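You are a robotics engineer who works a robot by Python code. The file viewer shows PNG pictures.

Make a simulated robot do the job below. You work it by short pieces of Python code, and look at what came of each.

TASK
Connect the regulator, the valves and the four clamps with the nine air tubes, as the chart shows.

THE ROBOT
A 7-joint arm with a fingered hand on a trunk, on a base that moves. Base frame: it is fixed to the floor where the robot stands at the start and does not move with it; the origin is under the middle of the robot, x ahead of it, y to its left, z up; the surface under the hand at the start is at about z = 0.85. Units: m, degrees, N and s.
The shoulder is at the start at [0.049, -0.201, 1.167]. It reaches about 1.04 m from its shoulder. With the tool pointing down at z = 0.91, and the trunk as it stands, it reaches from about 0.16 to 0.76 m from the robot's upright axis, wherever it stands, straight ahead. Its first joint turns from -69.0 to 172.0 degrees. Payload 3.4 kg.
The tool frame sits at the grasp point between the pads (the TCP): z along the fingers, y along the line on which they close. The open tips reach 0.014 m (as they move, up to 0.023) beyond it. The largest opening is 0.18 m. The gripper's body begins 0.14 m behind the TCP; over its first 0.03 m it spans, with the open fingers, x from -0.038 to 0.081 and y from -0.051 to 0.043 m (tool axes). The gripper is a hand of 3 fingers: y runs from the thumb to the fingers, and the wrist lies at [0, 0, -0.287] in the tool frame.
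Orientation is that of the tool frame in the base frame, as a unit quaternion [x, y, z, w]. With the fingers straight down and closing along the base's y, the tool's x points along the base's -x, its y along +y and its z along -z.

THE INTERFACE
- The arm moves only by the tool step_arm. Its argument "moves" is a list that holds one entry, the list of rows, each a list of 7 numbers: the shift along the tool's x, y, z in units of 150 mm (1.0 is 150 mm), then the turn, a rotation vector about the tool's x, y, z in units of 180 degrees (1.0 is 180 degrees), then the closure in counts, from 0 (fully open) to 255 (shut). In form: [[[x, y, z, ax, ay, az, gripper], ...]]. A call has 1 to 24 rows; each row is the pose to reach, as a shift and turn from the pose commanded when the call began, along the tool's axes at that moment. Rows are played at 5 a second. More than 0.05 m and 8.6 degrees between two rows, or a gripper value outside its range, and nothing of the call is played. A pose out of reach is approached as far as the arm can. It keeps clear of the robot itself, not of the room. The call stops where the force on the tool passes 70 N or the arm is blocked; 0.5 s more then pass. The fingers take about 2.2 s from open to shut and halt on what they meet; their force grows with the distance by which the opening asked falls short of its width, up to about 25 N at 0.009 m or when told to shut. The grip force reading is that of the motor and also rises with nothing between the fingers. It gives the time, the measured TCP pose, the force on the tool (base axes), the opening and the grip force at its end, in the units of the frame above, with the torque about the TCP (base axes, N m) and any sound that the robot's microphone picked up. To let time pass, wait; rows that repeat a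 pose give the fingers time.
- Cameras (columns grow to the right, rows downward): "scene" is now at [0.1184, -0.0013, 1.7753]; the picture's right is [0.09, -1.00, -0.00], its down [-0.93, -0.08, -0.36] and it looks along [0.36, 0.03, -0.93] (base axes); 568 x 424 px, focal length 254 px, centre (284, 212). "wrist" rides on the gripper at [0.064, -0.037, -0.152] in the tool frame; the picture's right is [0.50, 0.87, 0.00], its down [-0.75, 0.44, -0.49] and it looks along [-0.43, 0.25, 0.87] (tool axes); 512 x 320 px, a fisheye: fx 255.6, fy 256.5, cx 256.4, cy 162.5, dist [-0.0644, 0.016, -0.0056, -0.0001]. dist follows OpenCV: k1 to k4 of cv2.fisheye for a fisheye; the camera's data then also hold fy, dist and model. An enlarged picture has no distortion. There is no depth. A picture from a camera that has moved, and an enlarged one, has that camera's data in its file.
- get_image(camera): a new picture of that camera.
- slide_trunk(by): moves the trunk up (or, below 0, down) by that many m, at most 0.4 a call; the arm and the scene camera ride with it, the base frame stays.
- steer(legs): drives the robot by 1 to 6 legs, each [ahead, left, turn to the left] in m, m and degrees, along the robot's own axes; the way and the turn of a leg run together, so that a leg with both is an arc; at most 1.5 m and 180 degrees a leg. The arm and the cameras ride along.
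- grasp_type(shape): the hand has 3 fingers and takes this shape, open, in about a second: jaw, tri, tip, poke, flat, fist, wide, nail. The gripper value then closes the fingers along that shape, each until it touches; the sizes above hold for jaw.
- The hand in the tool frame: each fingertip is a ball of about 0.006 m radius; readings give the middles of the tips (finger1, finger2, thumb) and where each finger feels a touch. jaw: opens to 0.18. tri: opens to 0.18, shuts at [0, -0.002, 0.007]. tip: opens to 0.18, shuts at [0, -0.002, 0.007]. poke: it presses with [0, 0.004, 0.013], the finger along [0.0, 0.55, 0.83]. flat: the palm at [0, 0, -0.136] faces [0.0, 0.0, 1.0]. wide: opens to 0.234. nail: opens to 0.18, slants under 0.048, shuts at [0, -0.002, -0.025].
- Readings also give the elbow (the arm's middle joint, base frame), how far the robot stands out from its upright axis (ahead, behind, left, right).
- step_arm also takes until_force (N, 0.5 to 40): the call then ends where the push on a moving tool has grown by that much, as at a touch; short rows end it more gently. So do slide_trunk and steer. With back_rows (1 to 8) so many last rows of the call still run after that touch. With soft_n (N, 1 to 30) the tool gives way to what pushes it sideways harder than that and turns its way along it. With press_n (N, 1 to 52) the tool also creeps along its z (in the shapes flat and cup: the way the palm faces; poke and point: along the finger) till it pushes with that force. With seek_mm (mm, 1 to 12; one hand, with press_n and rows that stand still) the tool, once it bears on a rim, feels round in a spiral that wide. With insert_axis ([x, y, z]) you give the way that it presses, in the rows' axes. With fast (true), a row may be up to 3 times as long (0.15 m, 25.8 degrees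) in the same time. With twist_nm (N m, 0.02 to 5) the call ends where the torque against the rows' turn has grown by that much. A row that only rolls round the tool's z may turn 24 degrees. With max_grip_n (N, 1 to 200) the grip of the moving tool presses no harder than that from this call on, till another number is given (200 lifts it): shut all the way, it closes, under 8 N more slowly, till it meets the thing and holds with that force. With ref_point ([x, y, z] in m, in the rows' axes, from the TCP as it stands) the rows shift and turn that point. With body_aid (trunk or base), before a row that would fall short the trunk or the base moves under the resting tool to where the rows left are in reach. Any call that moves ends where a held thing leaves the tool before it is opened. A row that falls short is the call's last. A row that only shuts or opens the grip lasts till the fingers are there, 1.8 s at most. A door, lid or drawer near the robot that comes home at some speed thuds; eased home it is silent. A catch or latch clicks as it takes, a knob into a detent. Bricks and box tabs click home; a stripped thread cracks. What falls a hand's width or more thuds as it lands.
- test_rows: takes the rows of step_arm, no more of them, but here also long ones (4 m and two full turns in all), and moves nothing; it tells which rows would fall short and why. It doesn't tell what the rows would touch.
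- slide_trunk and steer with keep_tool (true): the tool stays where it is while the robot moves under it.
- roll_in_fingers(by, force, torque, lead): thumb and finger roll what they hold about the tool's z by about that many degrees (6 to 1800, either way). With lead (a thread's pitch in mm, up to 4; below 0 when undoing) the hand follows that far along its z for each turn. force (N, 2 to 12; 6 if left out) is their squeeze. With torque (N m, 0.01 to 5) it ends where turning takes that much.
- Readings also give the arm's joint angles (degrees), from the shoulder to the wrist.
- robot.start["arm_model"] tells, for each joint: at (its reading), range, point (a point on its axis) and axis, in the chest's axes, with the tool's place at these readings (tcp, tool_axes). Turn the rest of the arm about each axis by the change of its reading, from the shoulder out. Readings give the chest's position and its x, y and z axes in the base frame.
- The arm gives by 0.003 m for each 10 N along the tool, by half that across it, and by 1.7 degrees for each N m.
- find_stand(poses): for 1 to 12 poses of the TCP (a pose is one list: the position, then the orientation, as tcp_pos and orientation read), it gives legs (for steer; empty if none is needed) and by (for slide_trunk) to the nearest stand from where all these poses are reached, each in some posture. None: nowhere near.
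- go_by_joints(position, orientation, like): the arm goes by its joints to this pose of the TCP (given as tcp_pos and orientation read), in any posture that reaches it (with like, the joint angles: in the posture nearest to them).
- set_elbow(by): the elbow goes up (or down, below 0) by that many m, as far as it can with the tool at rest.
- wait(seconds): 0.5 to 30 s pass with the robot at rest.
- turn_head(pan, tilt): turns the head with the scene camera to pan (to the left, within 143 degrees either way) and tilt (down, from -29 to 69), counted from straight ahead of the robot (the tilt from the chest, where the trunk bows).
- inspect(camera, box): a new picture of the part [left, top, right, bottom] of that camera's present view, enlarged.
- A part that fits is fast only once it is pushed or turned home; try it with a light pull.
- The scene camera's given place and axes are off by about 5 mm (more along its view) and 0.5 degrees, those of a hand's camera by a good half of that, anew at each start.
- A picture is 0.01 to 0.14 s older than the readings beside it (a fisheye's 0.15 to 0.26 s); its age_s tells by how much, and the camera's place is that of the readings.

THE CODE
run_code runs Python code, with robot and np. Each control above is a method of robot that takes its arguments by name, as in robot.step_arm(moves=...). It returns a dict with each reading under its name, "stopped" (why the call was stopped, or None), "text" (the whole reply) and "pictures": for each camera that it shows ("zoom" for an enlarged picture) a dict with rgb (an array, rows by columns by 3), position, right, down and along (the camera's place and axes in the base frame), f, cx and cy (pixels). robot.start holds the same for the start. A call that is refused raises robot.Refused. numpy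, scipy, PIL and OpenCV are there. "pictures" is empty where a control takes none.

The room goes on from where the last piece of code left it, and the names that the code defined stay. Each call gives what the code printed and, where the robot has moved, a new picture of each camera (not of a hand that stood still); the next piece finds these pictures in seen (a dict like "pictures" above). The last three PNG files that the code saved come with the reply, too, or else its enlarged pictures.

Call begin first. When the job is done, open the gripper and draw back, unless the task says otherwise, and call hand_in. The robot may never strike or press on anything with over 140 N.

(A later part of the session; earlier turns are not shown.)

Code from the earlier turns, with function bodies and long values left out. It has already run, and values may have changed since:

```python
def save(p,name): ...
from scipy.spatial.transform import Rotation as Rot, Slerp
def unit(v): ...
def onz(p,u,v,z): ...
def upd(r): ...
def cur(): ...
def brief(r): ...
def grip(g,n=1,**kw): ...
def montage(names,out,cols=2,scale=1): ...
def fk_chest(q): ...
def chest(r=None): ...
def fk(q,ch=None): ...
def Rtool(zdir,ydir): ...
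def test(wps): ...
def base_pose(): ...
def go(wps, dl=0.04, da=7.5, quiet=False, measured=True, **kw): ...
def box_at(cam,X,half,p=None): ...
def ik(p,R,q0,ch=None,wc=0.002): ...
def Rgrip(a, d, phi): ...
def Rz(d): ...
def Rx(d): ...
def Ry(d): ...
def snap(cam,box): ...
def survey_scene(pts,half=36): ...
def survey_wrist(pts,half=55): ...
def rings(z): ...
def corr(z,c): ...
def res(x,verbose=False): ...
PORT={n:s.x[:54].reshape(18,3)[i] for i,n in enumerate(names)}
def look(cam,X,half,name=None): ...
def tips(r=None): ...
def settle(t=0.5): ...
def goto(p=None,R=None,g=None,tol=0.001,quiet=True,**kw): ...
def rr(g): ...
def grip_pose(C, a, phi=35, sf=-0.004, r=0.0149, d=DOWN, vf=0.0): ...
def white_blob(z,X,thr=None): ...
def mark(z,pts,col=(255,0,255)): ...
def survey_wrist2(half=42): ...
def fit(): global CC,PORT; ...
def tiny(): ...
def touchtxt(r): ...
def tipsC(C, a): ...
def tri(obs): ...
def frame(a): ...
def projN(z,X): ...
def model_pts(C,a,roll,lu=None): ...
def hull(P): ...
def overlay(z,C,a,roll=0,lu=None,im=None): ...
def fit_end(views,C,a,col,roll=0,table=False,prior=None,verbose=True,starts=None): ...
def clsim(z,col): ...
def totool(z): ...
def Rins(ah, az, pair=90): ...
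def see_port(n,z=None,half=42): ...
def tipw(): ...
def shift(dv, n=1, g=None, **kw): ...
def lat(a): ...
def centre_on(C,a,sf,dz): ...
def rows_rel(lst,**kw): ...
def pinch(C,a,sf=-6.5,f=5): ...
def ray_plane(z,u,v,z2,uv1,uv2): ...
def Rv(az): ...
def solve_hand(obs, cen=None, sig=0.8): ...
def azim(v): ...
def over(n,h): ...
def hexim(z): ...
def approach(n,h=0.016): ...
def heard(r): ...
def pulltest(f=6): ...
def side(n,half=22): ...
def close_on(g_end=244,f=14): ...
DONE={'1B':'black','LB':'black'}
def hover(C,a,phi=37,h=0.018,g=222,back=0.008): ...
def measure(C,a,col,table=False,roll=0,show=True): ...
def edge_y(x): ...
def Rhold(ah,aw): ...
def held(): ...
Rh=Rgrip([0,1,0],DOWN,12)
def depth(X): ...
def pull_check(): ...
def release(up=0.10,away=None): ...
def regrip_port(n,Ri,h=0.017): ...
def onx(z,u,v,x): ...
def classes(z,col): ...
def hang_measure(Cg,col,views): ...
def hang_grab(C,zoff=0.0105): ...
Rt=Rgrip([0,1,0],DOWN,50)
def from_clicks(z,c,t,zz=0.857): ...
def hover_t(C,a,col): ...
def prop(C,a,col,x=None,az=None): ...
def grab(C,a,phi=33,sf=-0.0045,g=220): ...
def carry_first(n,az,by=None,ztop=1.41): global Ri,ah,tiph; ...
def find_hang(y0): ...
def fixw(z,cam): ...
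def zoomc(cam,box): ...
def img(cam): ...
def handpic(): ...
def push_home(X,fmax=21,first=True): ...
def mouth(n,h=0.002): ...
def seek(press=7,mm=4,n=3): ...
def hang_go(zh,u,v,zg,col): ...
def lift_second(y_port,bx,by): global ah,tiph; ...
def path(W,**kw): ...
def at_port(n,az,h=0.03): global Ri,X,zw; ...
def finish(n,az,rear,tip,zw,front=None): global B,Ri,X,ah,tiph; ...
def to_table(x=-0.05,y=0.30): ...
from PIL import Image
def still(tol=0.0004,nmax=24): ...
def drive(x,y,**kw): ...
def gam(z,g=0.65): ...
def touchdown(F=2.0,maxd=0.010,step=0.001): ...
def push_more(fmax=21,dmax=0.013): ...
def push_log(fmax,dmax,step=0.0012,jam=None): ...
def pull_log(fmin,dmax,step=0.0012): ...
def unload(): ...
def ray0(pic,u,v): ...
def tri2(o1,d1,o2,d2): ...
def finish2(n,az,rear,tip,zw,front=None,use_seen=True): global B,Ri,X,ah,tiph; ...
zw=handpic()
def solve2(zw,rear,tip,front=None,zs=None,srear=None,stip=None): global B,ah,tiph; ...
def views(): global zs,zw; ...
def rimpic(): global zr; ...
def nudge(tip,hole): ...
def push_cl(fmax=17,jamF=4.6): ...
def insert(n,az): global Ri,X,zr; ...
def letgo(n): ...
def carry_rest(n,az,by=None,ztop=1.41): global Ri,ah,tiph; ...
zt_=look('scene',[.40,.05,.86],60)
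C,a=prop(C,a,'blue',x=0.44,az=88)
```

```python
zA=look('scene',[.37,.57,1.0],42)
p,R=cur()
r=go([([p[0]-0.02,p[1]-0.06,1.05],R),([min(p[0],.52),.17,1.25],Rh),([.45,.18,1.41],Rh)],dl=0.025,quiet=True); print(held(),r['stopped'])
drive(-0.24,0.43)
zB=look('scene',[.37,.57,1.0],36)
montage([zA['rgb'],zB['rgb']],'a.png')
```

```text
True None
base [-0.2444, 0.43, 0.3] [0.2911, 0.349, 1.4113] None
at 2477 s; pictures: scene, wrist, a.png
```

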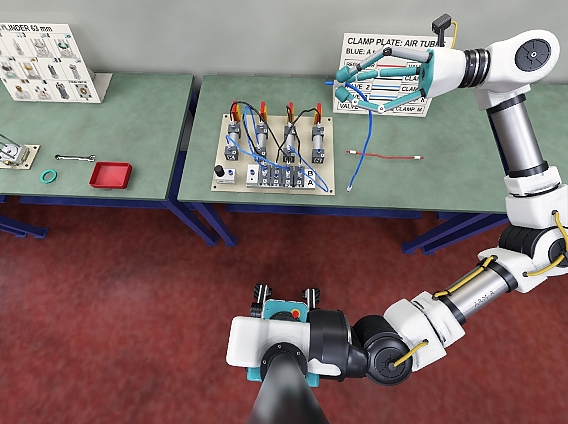

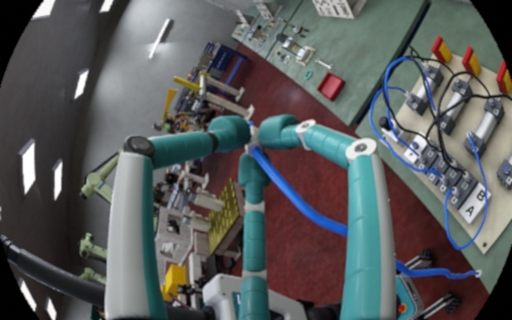

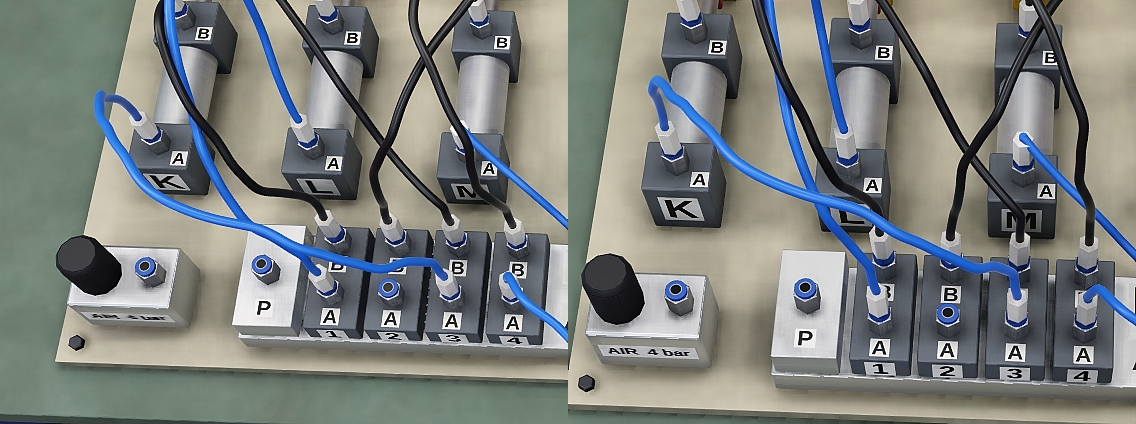

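```python
from scipy.interpolate import interp1d
cA=np.array([(442,270),(430,262),(410,263),(385,268),(350,263),(310,250),(280,236),(245,226),(200,215),(160,197),(133,175),(122,150),(105,128),(100,105),(108,96),(128,104),(140,118)],float)
cB=np.array([(1015,280),(1005,268),(980,270),(950,260),(915,245),(885,225),(860,207),(820,197),(780,185),(740,166),(715,140),(695,122),(675,98),(657,82),(655,92),(663,120)],float)-[568,0]
def dense(c,k=20):
    s=np.r_[0,np.cumsum(np.linalg.norm(np.diff(c,axis=0),axis=1))]; return interp1d(s,c,axis=0)(np.linspace(0,s[-1],len(c)*k))
dA=dense(cA,6)
for q in cB:
    best=None
    for w in dA:
        P_,e=tri([(zB,*q),(zA,*w)]); 
        if 0.93<P_[2]<1.25 and (best is None or max(e)<best[1]): best=(P_,max(e))
    print(best[0].round(3),round(best[1],1))
```

```text
[0.348 0.465 0.972] 0.7
[0.336 0.471 1.007] 0.0
[0.327 0.485 1.017] 0.2
[0.318 0.502 1.042] 0.4
[0.319 0.521 1.053] 0.2
[0.32  0.537 1.071] 0.4
[0.316 0.549 1.093] 0.0
[0.32  0.571 1.093] 0.1
[0.326 0.594 1.092] 0.2
[0.337 0.619 1.092] 0.3
[0.351 0.634 1.093] 0.1
[0.37  0.651 1.082] 0.4
[0.433 0.686 1.017] 0.4
[0.428 0.691 1.037] 1.5
[0.42  0.691 1.04 ] 0.2
[0.401 0.683 1.039] 0.0
at 2477 s; pictures: none, as the robot has not moved
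```

```python
n='2A';az=123;y=PORT[n][1]
ah=unit([0,-0.16,1]); tiph=np.array([0,-0.004,0.036]); Ri=Rins(ah,az)
W=[(np.array([.17,y-0.12,1.38]),Rh),(np.array([.17,y-0.05,1.22]),Rins(ah,-100)),(np.array([.19,y-0.02,1.19]),Rins(ah,-150)),(np.array([.21,y,1.18]),Ri),(np.array([.355,y,1.165]),Ri)]
t=test([(a_,b_,246) for a_,b_ in W]); print(t[:200])
if 'every row' in t:
    r=go(W,dl=0.02,da=5,until_force=8); r=still(); print(r['tcp_pos'],held(),r['fingertips'])
    save(look('scene',[.35,.52,1.03],40),'b.png')
```

```text
every row is in reach
fingertips at the last pose, as now bent (base frame): [[0.347, 0.51, 1.161], [0.361, 0.519, 1.16], [0.361, 0.501, 1.157]]
t=2506.1 p=[0.3564, 0.5085, 1.1638] F=[0.2, 0.2, 0.2] T=[-0.05, -0.02, 0.01] w=0.0147 ff=13.5 q=[132.7, 5.1, -125.1, 53.9, -33.7, 91.1, 94.7] stop=None
[0.3563, 0.5085, 1.164] True [[0.0081, 0.0043, 0.0062], [-0.0091, 0.0053, 0.0064], [0.001, -0.0103, 0.0058]]
at 2508 s; pictures: scene, wrist, b.png
```

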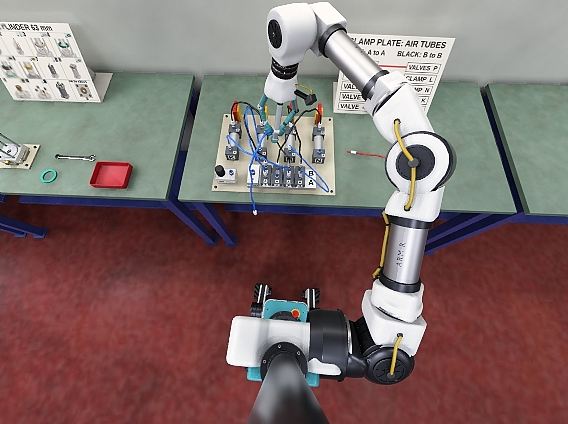

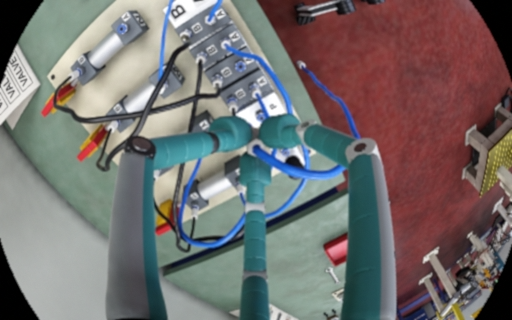

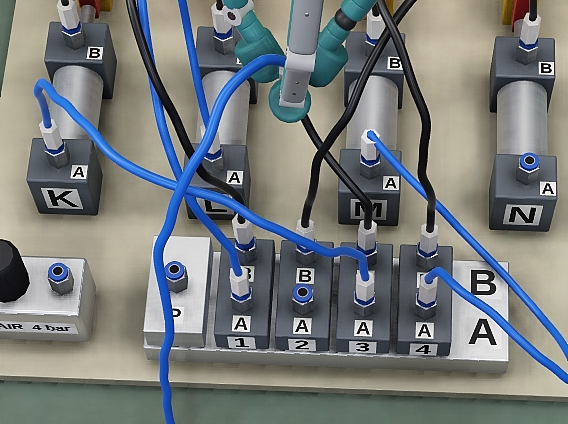

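```python
for h,dx in ((0.13,0.008),(0.09,0.008),(0.06,0.004),(0.035,0)):
    r=go([(PORT[n]+[dx,0,h]-Ri@tiph,Ri)],dl=0.01,until_force=5,quiet=True); r=settle(0.5); print(h,r['tcp_pos'],r['mean force'],held())
    if np.linalg.norm(r['mean force'])>4: break
else:
    X,za=approach(n,0.03)
views()
```

```text
0.13 [0.3558, 0.5076, 1.093] [-0.11, -0.11, 0.0] True
0.09 [0.3554, 0.5065, 1.053] [-0.08, -0.16, -0.33] True
0.06 [0.3536, 0.5072, 1.0201] [-0.22, 0.02, -0.39] True
0.035 [0.3477, 0.5072, 0.9984] [-0.19, -0.04, -0.39] True
port seen [0.3474 0.5073 0.926 ] survey [0.3475 0.5085 0.926 ] tip [0.3477 0.5083 0.9576] [-0.18, -0.16, -0.29]
True [[0.0079, 0.0043, 0.0065], [-0.0091, 0.0053, 0.0064], [0.0005, -0.0094, 0.005]]
at 2521 s; pictures: scene, wrist, a.png
```

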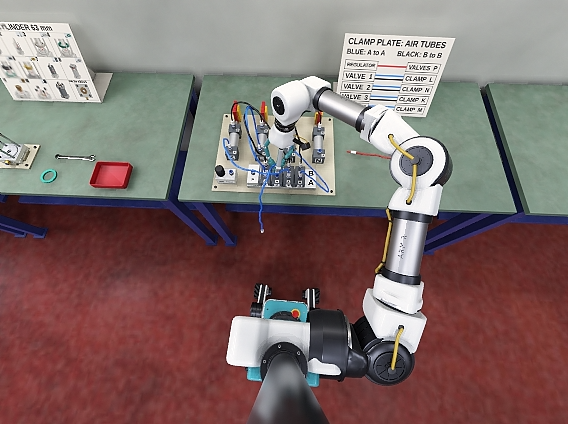

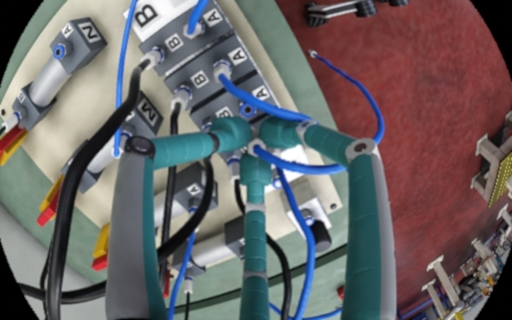

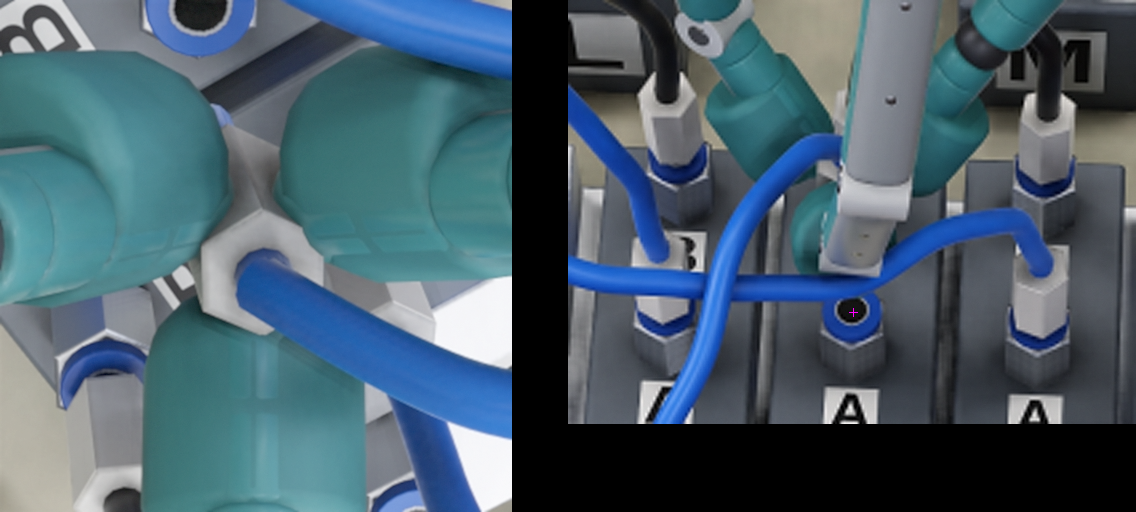

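```python
solve2(zw,(263,272),(211,125),(234,180))
print(insert('2A',123))
```

```text
rear [0.     0.0007 0.0002] axis [-0.0655 -0.1486  0.9867] phi 9.3 tip [-0.0025 -0.0051  0.0384] res [ 0.3 -0.2  0.3 -0.3 -0.5  0.5  0.2  0.3  0.1  0.2]
port seen None survey [0.3475 0.5085 0.926 ] tip [0.3469 0.5087 0.9454] [-0.37, 0.23, -0.37]
-4.6(0.1,0.5):0.2 -2.2(1.1,1.5):0.2 -1.2(-0.4,0.1):0.2 -0.7(1.6,-0.1):-0.2 0.4(1.0,-0.0):-0.1 2.0(-1.5,-0.3):-0.1 3.3(-2.0,-0.4):1.0 4.9:2.2 5.8:3.6 8.6:2.1 10.0:3.4 10.2:5.1 10.4:6.7 10.7:8.7 12.3:9.2 15.3:8.7['heard: snap'] 14.5:9.1 17.5:8.9 18.3:11.3 18.7:14.2 19.1:15.7 19.4:17.9 [0.37, -0.94, 17.88] [0.3483, 0.5073, 0.9455] [[0.0093, 0.0043, 0.006], [-0.0084, 0.0066, 0.0059], [-0.0009, -0.0089, 0.0048]]
True
at 2549 s; pictures: scene, wrist, a.png
```

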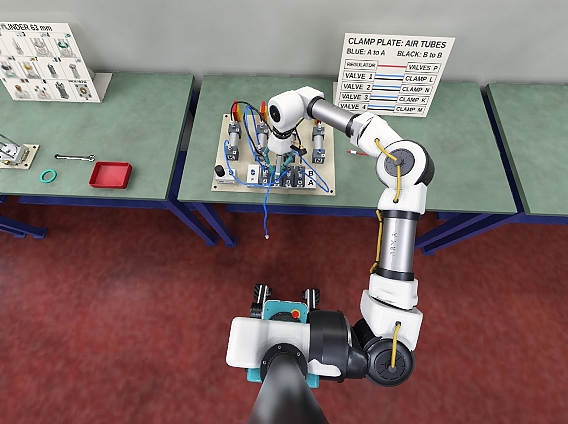

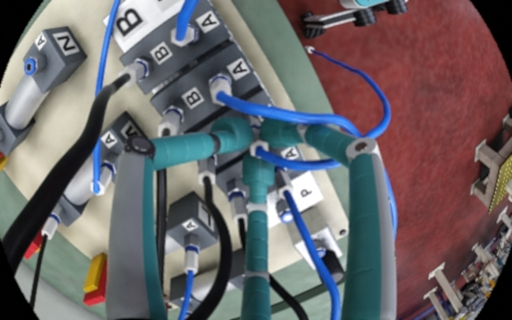

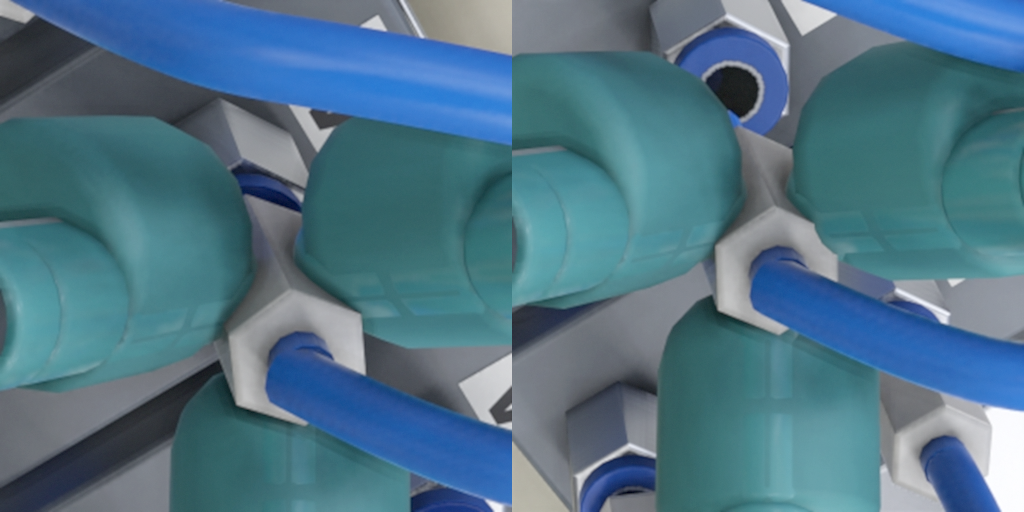

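```python
DONE['2A']='blue'
unload(); r=grip(222,2); r=settle(0.5); zk=look('wrist',PORT['2A']+[0,0,.012],24)
p,R=cur()
r=go([(p+[0,0,0.03],R),(p+[0.003,0,0.12],R),(p+[0.0,0,0.22],R)],dl=0.012,until_force=5)
r=go([(np.array([.22,.49,1.17]),R)],dl=0.02,until_force=5)
save(gam(zk),'a.png')
zh=find_hang(0.52)
```

```text
unloaded [-0.1, 0.1, 4.8]
t=2564.5 p=[0.347, 0.5086, 1.1638] F=[0.2, 0.0, -0.9] T=[0.04, 0.0, 0.0] w=0.0222 ff=0.1 q=[131.2, 3.6, -122.3, 50.5, -35.9, 96.7, 96.0] stop=None
t=2570.3 p=[0.2192, 0.4891, 1.1712] F=[0.4, 0.3, 0.1] T=[-0.02, 0.01, 0.0] w=0.0222 ff=0.1 q=[141.1, 16.1, -117.6, 82.5, -35.8, 87.4, 111.0] stop=None
at 2580 s; pictures: scene, wrist, a.png, b.png
```

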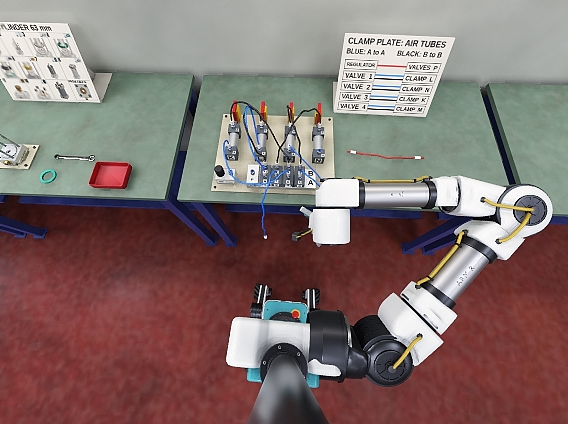

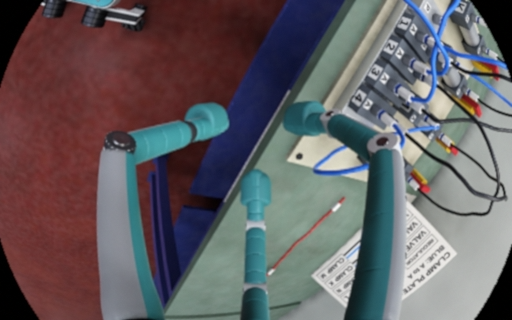

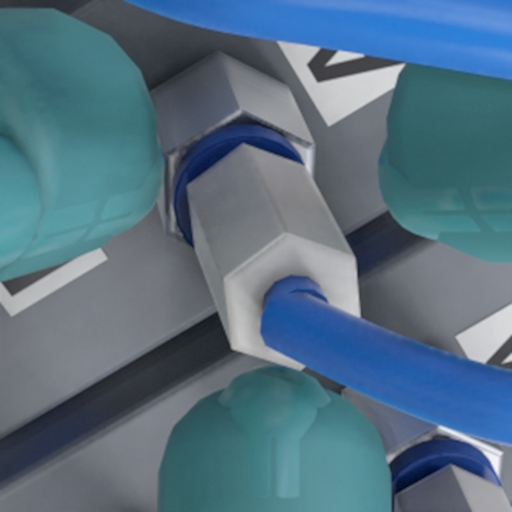

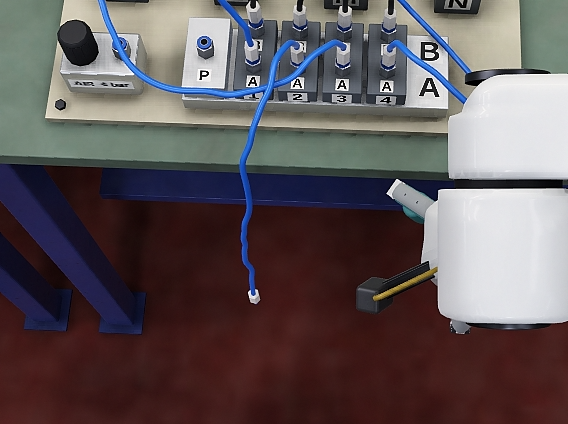

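```python
C=hang_go(zh,254,297,0.585,'blue'); print(C)
```

```text
guess [0.1918 0.5587 0.585 ]
base [-0.3251, 0.4827, -0.4] [0.0638, 0.3836, 0.9987] None
elbow [0.088, 0.2784, 1.058]
tri [0.1815 0.5549 0.6233] [0.7 0.7]
fit [0.1834 0.5548 0.6224] [-0.0033 -0.004  -1.    ] roll 11.5 score 289.6
[0.1834 0.5548 0.6224]
at 2602 s; pictures: scene, wrist, b.png
```

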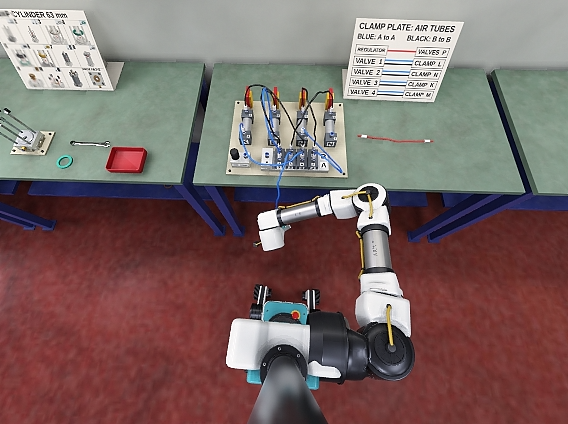

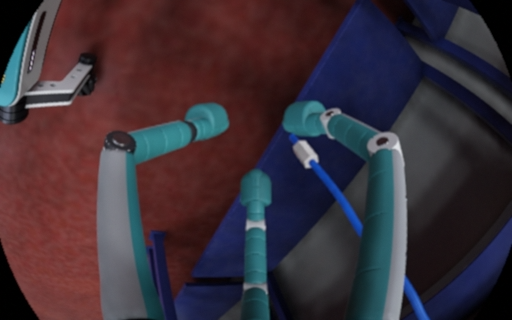

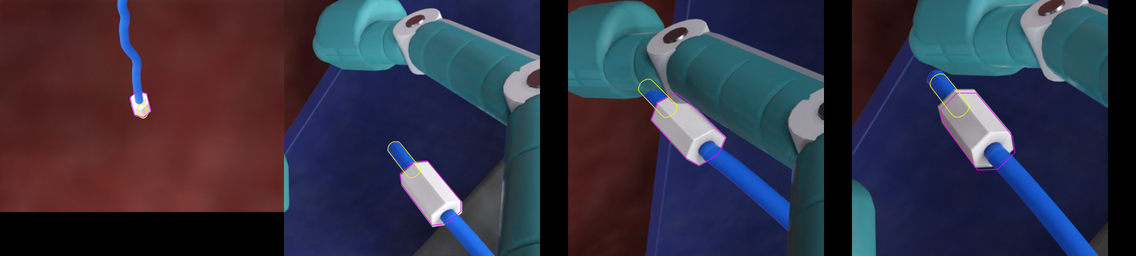

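```python
hang_grab(C,zoff=0.009)
```

```text
226 0.02 0.1 [[0.0153, 0.0075, 0.007], [-0.0146, 0.009, 0.0069], [-0.0008, -0.0167, 0.0073]] []
234 0.0168 5.5 [[0.0092, 0.0059, 0.0063], [-0.0094, 0.0052, 0.0062], [0.0004, -0.0106, 0.0053]] ['touch: [[0.006, 0.0047, 0.0053], [-0.0052, 0.0025, 0.0047], [0.0003, -0.0067, 0.0074]]']
239 0.0168 4.8 [[0.0092, 0.0059, 0.0063], [-0.0094, 0.0052, 0.0062], [0.0004, -0.0106, 0.0053]] ['touch: [[0.0056, 0.004, 0.0046], [-0.005, 0.0035, 0.0044], [-0.0007, -0.0066, 0.0066]]']
0.0163 11.8 [[0.0092, 0.0064, 0.0044], [-0.0081, 0.0046, 0.0069], [-0.0003, -0.0103, 0.0053]] ['touch: [[0.0056, 0.0041, 0.0053], [-0.005, 0.0034, 0.0045], [0.0001, -0.0058, 0.0062]]']
at 2611 s; pictures: scene, wrist, a.png
```

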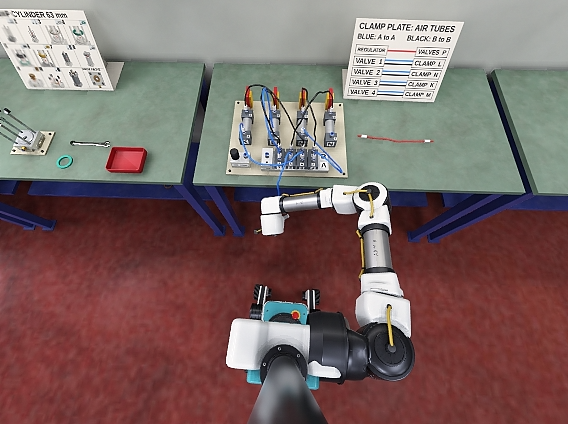

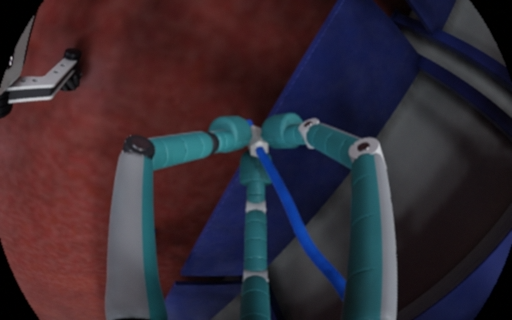

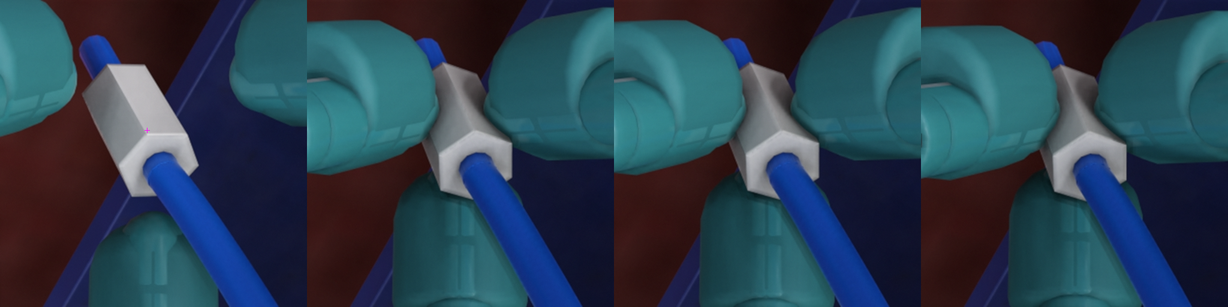

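```python
r=lift_second(0.508,0,0); print(r['tcp_pos'],held())
r=grip(246,2,max_grip_n=15)
print(path([([.17,.54,1.19],Rins(ah,-5)),([.17,.54,1.27],Rins(ah,-15))]))
r=drive(-0.17,0.45); print(held(),r['mean force'])
print(path([([.34,.52,1.275],Rins(ah,-80)),([.36,.51,1.275],Rins(ah,-150)),([.37,.48,1.27],Rins(ah,-205))],until_force=6))
still(); save(look('scene',[.40,.50,1.08],65),'b.png')
```

```text
[0.1664, 0.5551, 1.0796] True
True
base [-0.1689, 0.4486, -0.2] [0.3241, 0.5069, 1.2708] None
True [-0.03, -0.07, 0.01]
would fall short: row 3 (row 3: joint 6, 7 at its end (1 is at the shoulder); short by 0.012 m and 105.0 degrees; another posture of the arm reaches the last pose; with body_aid the robot looks for a place from which the rows are in reach)
fingertips at the last pose, as now bent (base frame): [[0.36, 0.474, 1.267], [0.368, 0.489, 1.266], [0.378, 0.476, 1.265]]
False
at 2627 s; pictures: scene, wrist, b.png
```

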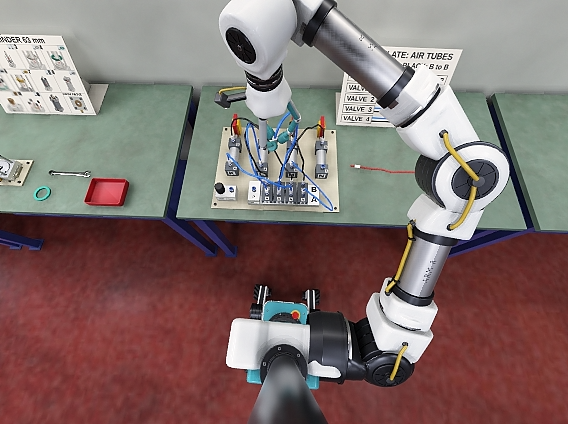

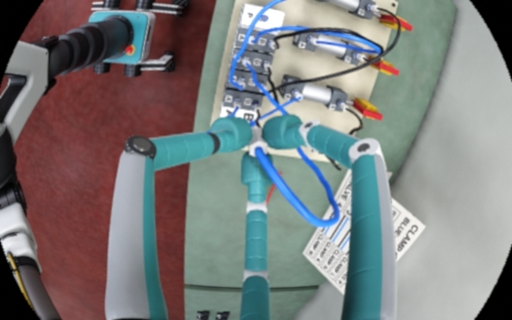

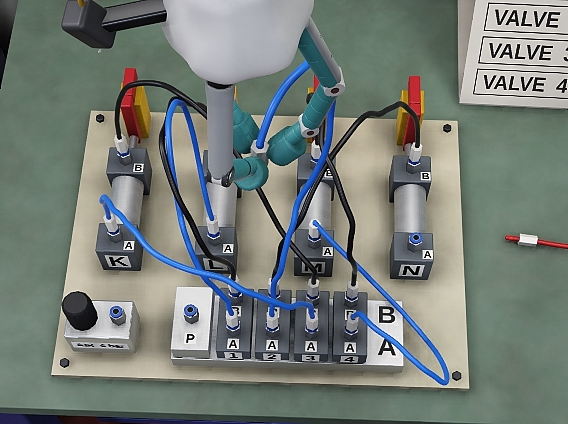

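```python
print(path([([.34,.52,1.275],Rins(ah,-80)),([.35,.51,1.275],Rins(ah,-130))],until_force=6))
print(path([([.37,.49,1.27],Rins(ah,-170)),([.38,.47,1.26],Rins(ah,-210))],until_force=6))
still(); print(held()); save(look('scene',[.40,.50,1.08],65),'b.png')
```

```text
True
True
True
at 2638 s; pictures: scene, wrist, b.png
```

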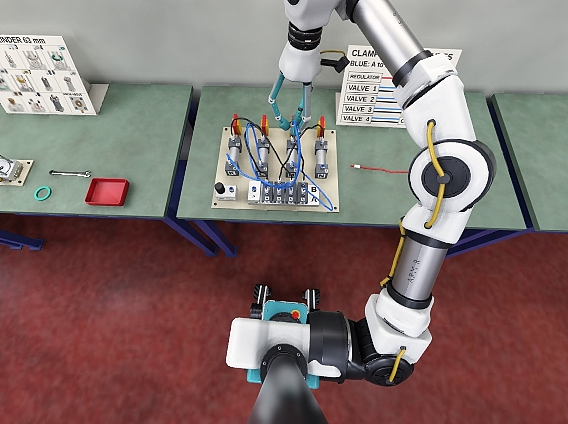

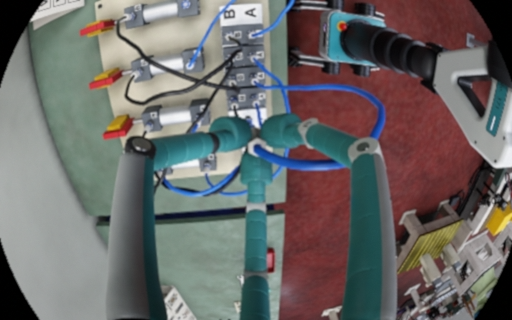

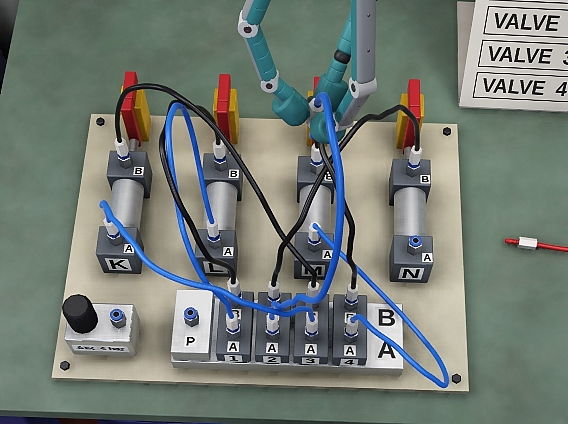

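```python
r=drive(-0.11,0.33); print(held(),r['mean force'])
n='NA';az=-205;Ri=Rins(ah,az)
print(path([([.465,.335,1.18],Ri),(PORT[n]+[0.0,-0.01,0.11]-Ri@tiph,Ri),(PORT[n]+[0,0,0.05]-Ri@tiph,Ri)],until_force=6))
still(); X,za=approach(n,0.03); views()
```

```text
base [-0.1096, 0.3363, 0.3] [0.4383, 0.3837, 1.2582] None
True [0.49, 0.27, -0.14]
True
port seen [0.4724 0.3483 0.9297] survey [0.473  0.3491 0.9297] tip [0.474  0.3485 0.9588] [0.06, -0.03, -0.28]
True [[0.0092, 0.0053, 0.0042], [-0.0059, 0.0039, 0.005], [0.0001, -0.0104, 0.0049]]
at 2669 s; pictures: scene, wrist, a.png
```

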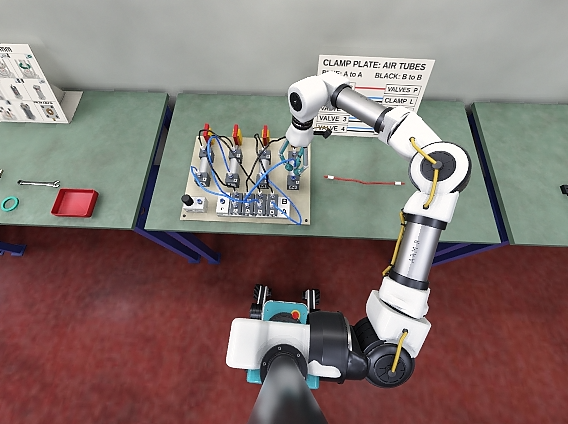

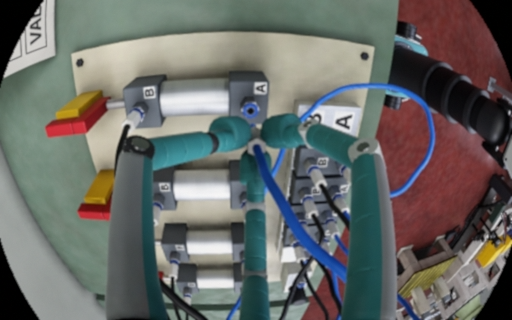

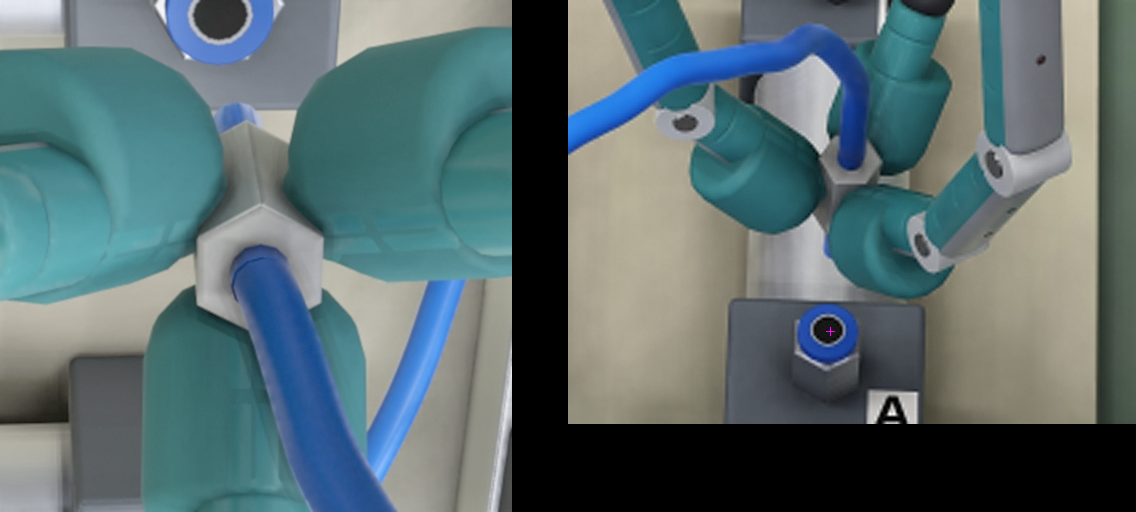

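```python
solve2(zw,(259,270),(236,124),(245,178))
print(insert('NA',-205))
```

```text
rear [ 0.001  -0.0004 -0.0021] axis [-0.0334 -0.0682  0.9971] phi 4.4 tip [-0.0003 -0.003   0.0365] res [ 0.2 -0.3  0.  -0.3  0.1  0.6  0.5  0.5  0.1 -0.2]
port seen [0.4734 0.3477 0.9297] survey [0.473  0.3491 0.9297] tip [0.4733 0.349  0.9502] [-0.27, -0.16, -0.43]
-5.1(-1.1,0.9):0.2 -3.9(1.6,-0.9):-0.5 -2.3(-0.6,-0.2):-0.2 -1.1(0.7,-0.5):0.1 -0.3(0.2,0.8):-0.0 0.1(-1.5,0.5):0.1 2.4(-0.6,0.3):-0.6 4.3:0.2 6.0:1.4 6.5:2.2 6.8:3.2 8.8:2.6 11.3:4.8 11.1:6.4 11.6:7.6 12.9:9.5 13.2:9.9 16.4:7.7['heard: snap'] 18.0:7.6 18.2:11.0 18.4:12.7 18.4:14.3 19.4:17.4 [-0.26, 0.51, 17.44] [0.4745, 0.3499, 0.9469] [[0.0085, 0.0072, 0.0052], [-0.0071, 0.0054, 0.0044], [-0.0004, -0.0098, 0.005]]
True
at 2705 s; pictures: scene, wrist, a.png
```

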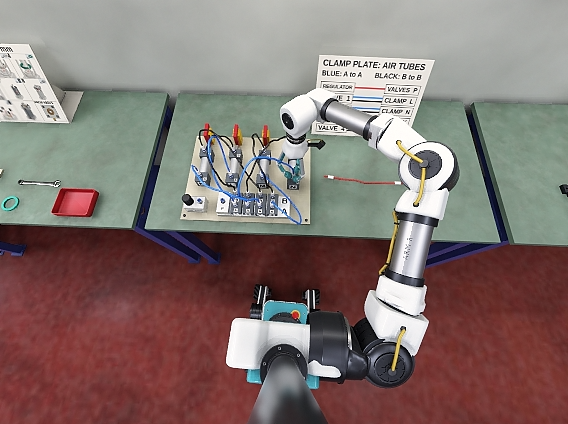

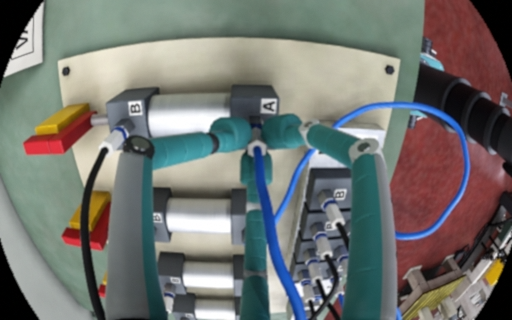

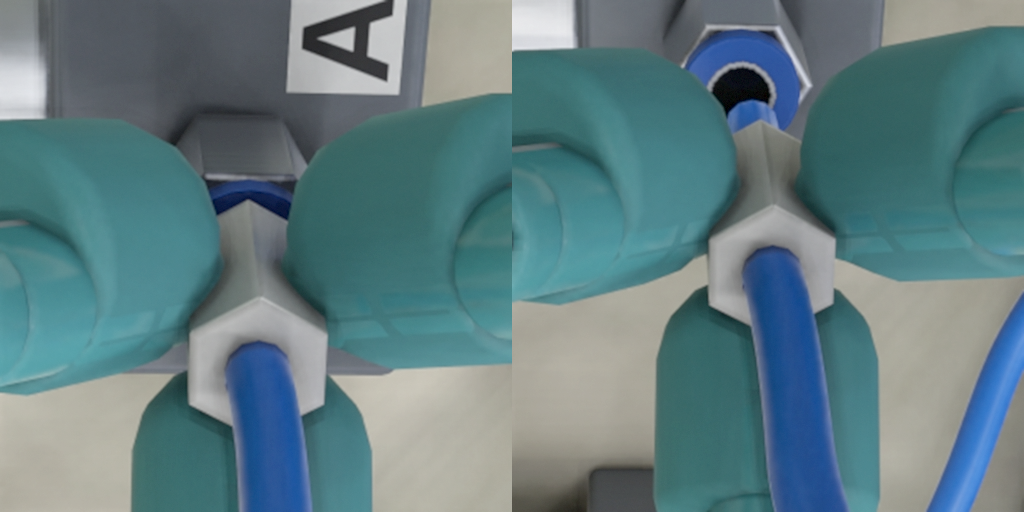

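```python
DONE['NA']='blue'
zk=letgo('NA')
p,R=cur()
r=go([(p+[0,0,0.03],R,205),(p+[0.005,-0.02,0.09],R),(p+[0.01,-0.08,0.17],R)],dl=0.012,until_force=6)
r=go([(np.array([.45,.18,1.13]),Rv(-170),222)],dl=0.025,until_force=6); still()
zb=look('scene',[.45,.52,1.0],65)
montage([zk,zb['rgb']],'a.png')
```

```text
unloaded [0.0, 0.5, 4.0]
t=2719.6 p=[0.4849, 0.2707, 1.1163] F=[0.7, 0.2, 1.0] T=[-0.02, 0.01, 0.0] w=0.0361 ff=0.0 q=[133.0, 20.5, -122.8, 68.0, -48.9, 92.7, 61.8] stop=None
t=2724.0 p=[0.4489, 0.1805, 1.1281] F=[0.9, -0.6, 0.6] T=[-0.02, 0.0, 0.0] w=0.0235 ff=0.1 q=[137.1, 35.7, -119.0, 81.9, -57.4, 93.7, 28.9] stop=None
at 2726 s; pictures: scene, wrist, a.png
```

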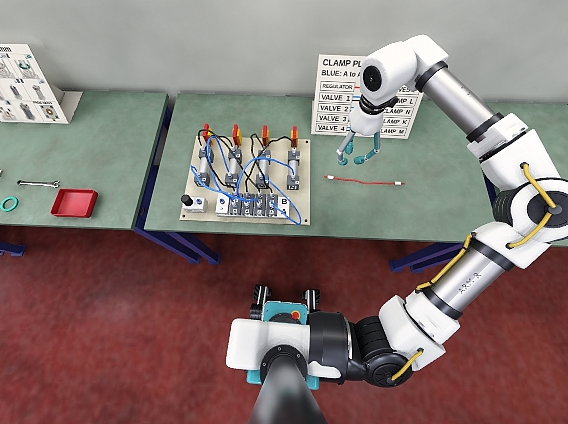

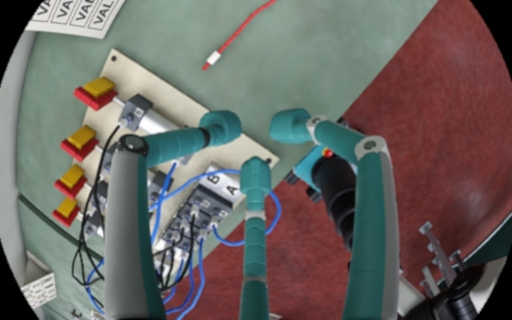

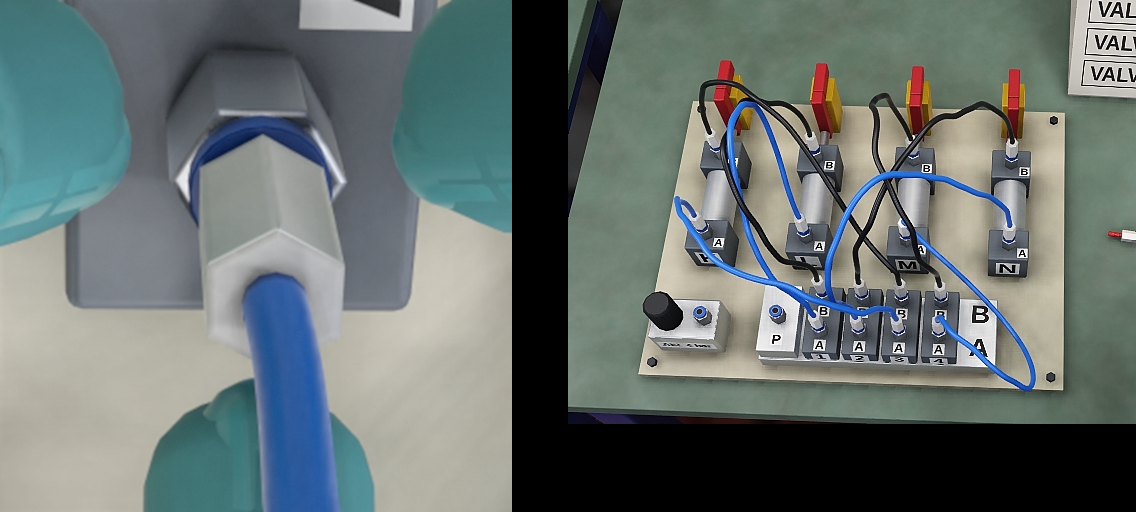

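```python
W=[(np.array([.47,.16,1.10]),Rv(-100),222),(np.array([.47,.16,1.05]),Rt,222),(np.array([.50,.22,0.92]),Rt,222)]
print(test(W)[:100]); r=go(W,dl=0.025,until_force=6); still()
from PIL import ImageDraw
def survey(names,cam='wrist',half=9,cols=4,scale=0.55,fn='a.png'):
    L=[]
    for n_ in names:
        try:
            z=look(cam,PORT[n_]+[0,0,.008],half); im=Image.fromarray(mark(gam(z,0.8),[PORT[n_],PORT[n_]+[0,0,.0235]]))
            im=im.resize((512,int(512*im.size[1]/im.size[0]))); d=ImageDraw.Draw(im); d.rectangle([0,0,70,44],fill='black'); d.text((6,2),n_,fill='yellow',font_size=36); L.append(np.array(im))
        except Exception as e: print(n_,e)
    montage(L,fn,cols=cols,scale=scale)
survey(['1A','2A','3A','4A','1B','2B','3B','4B'],half=12)
survey(['KA','LA','MA','NA','KB','LB','MB','NB'],half=12,fn='b.png')
```

```text
every row is in reach
fingertips at the last pose, as now bent (base frame): [[0.516, 0.217, 0.911],
t=2736.6 p=[0.5017, 0.2186, 0.9214] F=[-0.2, 0.3, 0.4] T=[-0.02, 0.0, -0.02] w=0.0235 ff=0.0 q=[98.3, 52.8, -105.7, 82.6, -47.0, 61.4, -75.8] stop=None
at 2738 s; pictures: scene, wrist, a.png, b.png
```

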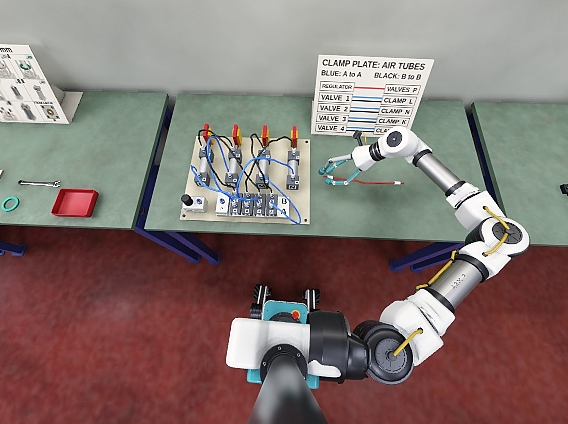

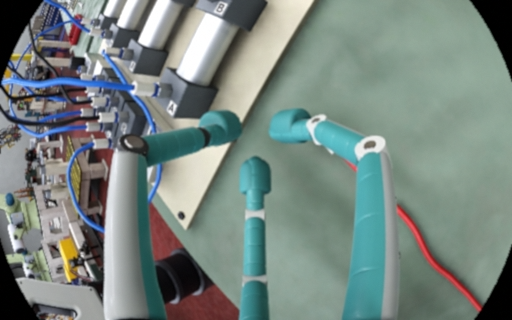

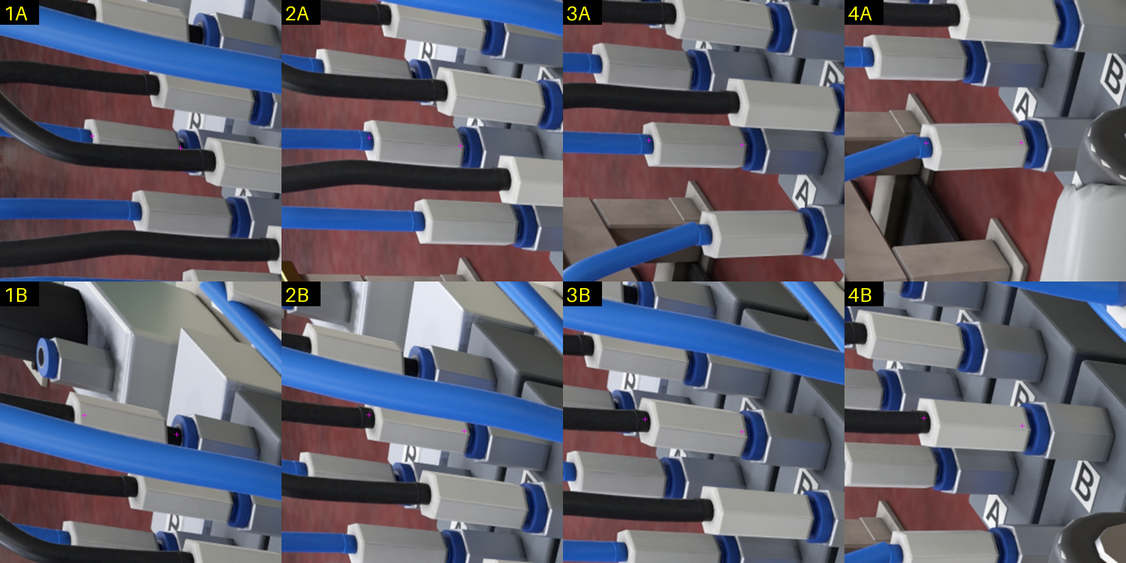

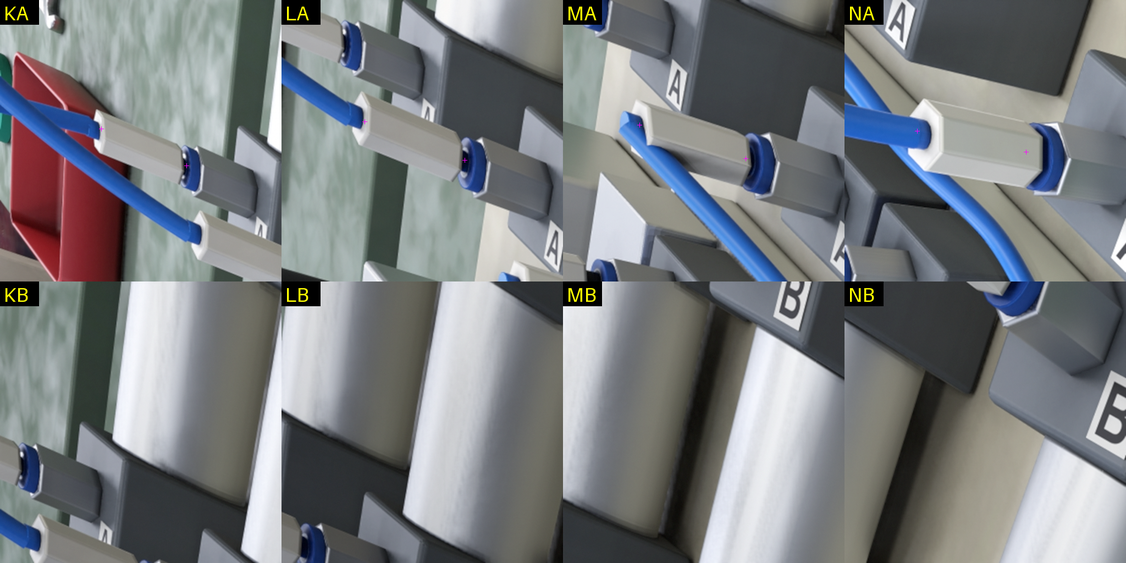

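```python
CAMP=np.array([0.064,-0.037,-0.152])
def Rlook(az,up=8):
    z=np.array([np.cos(np.radians(az))*np.cos(np.radians(up)),np.sin(np.radians(az))*np.cos(np.radians(up)),np.sin(np.radians(up))])
    top=unit(np.array([0,0,1.])-z*z[2]); right=np.cross(z,top)
    A=np.array([[0.866,-0.5,0],[0.5,0.866,0],[0,0,1]]).T
    Bm=np.array([top,right,z]).T
    return Bm@A.T
Rl=Rlook(30); print(np.linalg.det(Rl))
r=go([([.47,.17,1.05],Rt)],dl=0.025,quiet=True)
drive(-0.36,0.28)
pl=np.array([0.075,0.35,0.945])-Rl@CAMP; print(pl,cur()[0])
W=[(np.array([.17,.25,1.02]),Rlook(70,-20),230),(pl+[-0.03,0,0.08],Rlook(35,0),230),(pl,Rl,230)]
t=test(W); print(t[:300])
```

```text
0.9999560000000001
base [-0.3615, 0.2801, 0.1] [0.2173, 0.1124, 1.0502] None
[0.2143 0.4304 0.8929] [0.2173 0.1119 1.0501]
every row is in reach
fingertips at the last pose, as now bent (base frame): [[0.227, 0.42, 0.902], [0.223, 0.435, 0.876], [0.212, 0.446, 0.903]]
at 2745 s; pictures: scene, wrist
```

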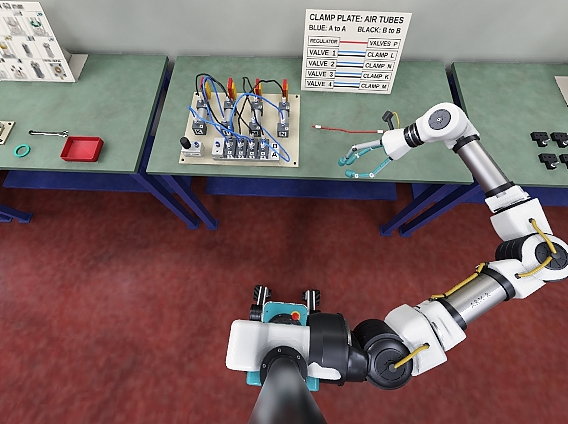

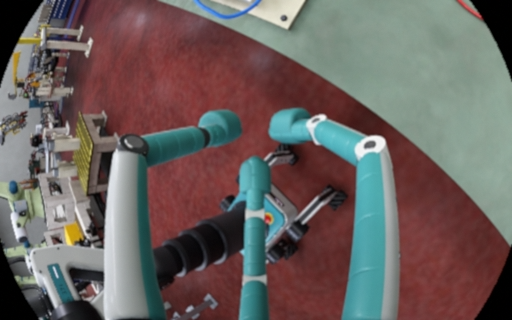

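```python
_Rlook=Rlook
def Rlook(az,up=8): return Rot.from_matrix(_Rlook(az,up)).as_matrix()
Rl=Rlook(30)
W=[(np.array([.17,.25,1.02]),Rlook(70,-20),230),(pl+[-0.03,0,0.08],Rlook(35,0),230),(pl,Rl,230)]
r=go(W,dl=0.025,until_force=6); still()
survey(['1A','2A','3A','4A','1B','2B','3B','4B'],half=11)
survey(['KA','LA','MA','NA','KB','LB','MB','NB'],half=9,fn='b.png')
```

```text
t=2762.6 p=[0.2161, 0.4304, 0.8926] F=[-0.3, 0.8, -0.6] T=[-0.03, -0.02, -0.01] w=0.0184 ff=0.1 q=[70.3, 21.2, -122.1, 103.3, -55.2, -76.7, -116.6] stop=None
at 2764 s; pictures: scene, wrist, a.png, b.png
```

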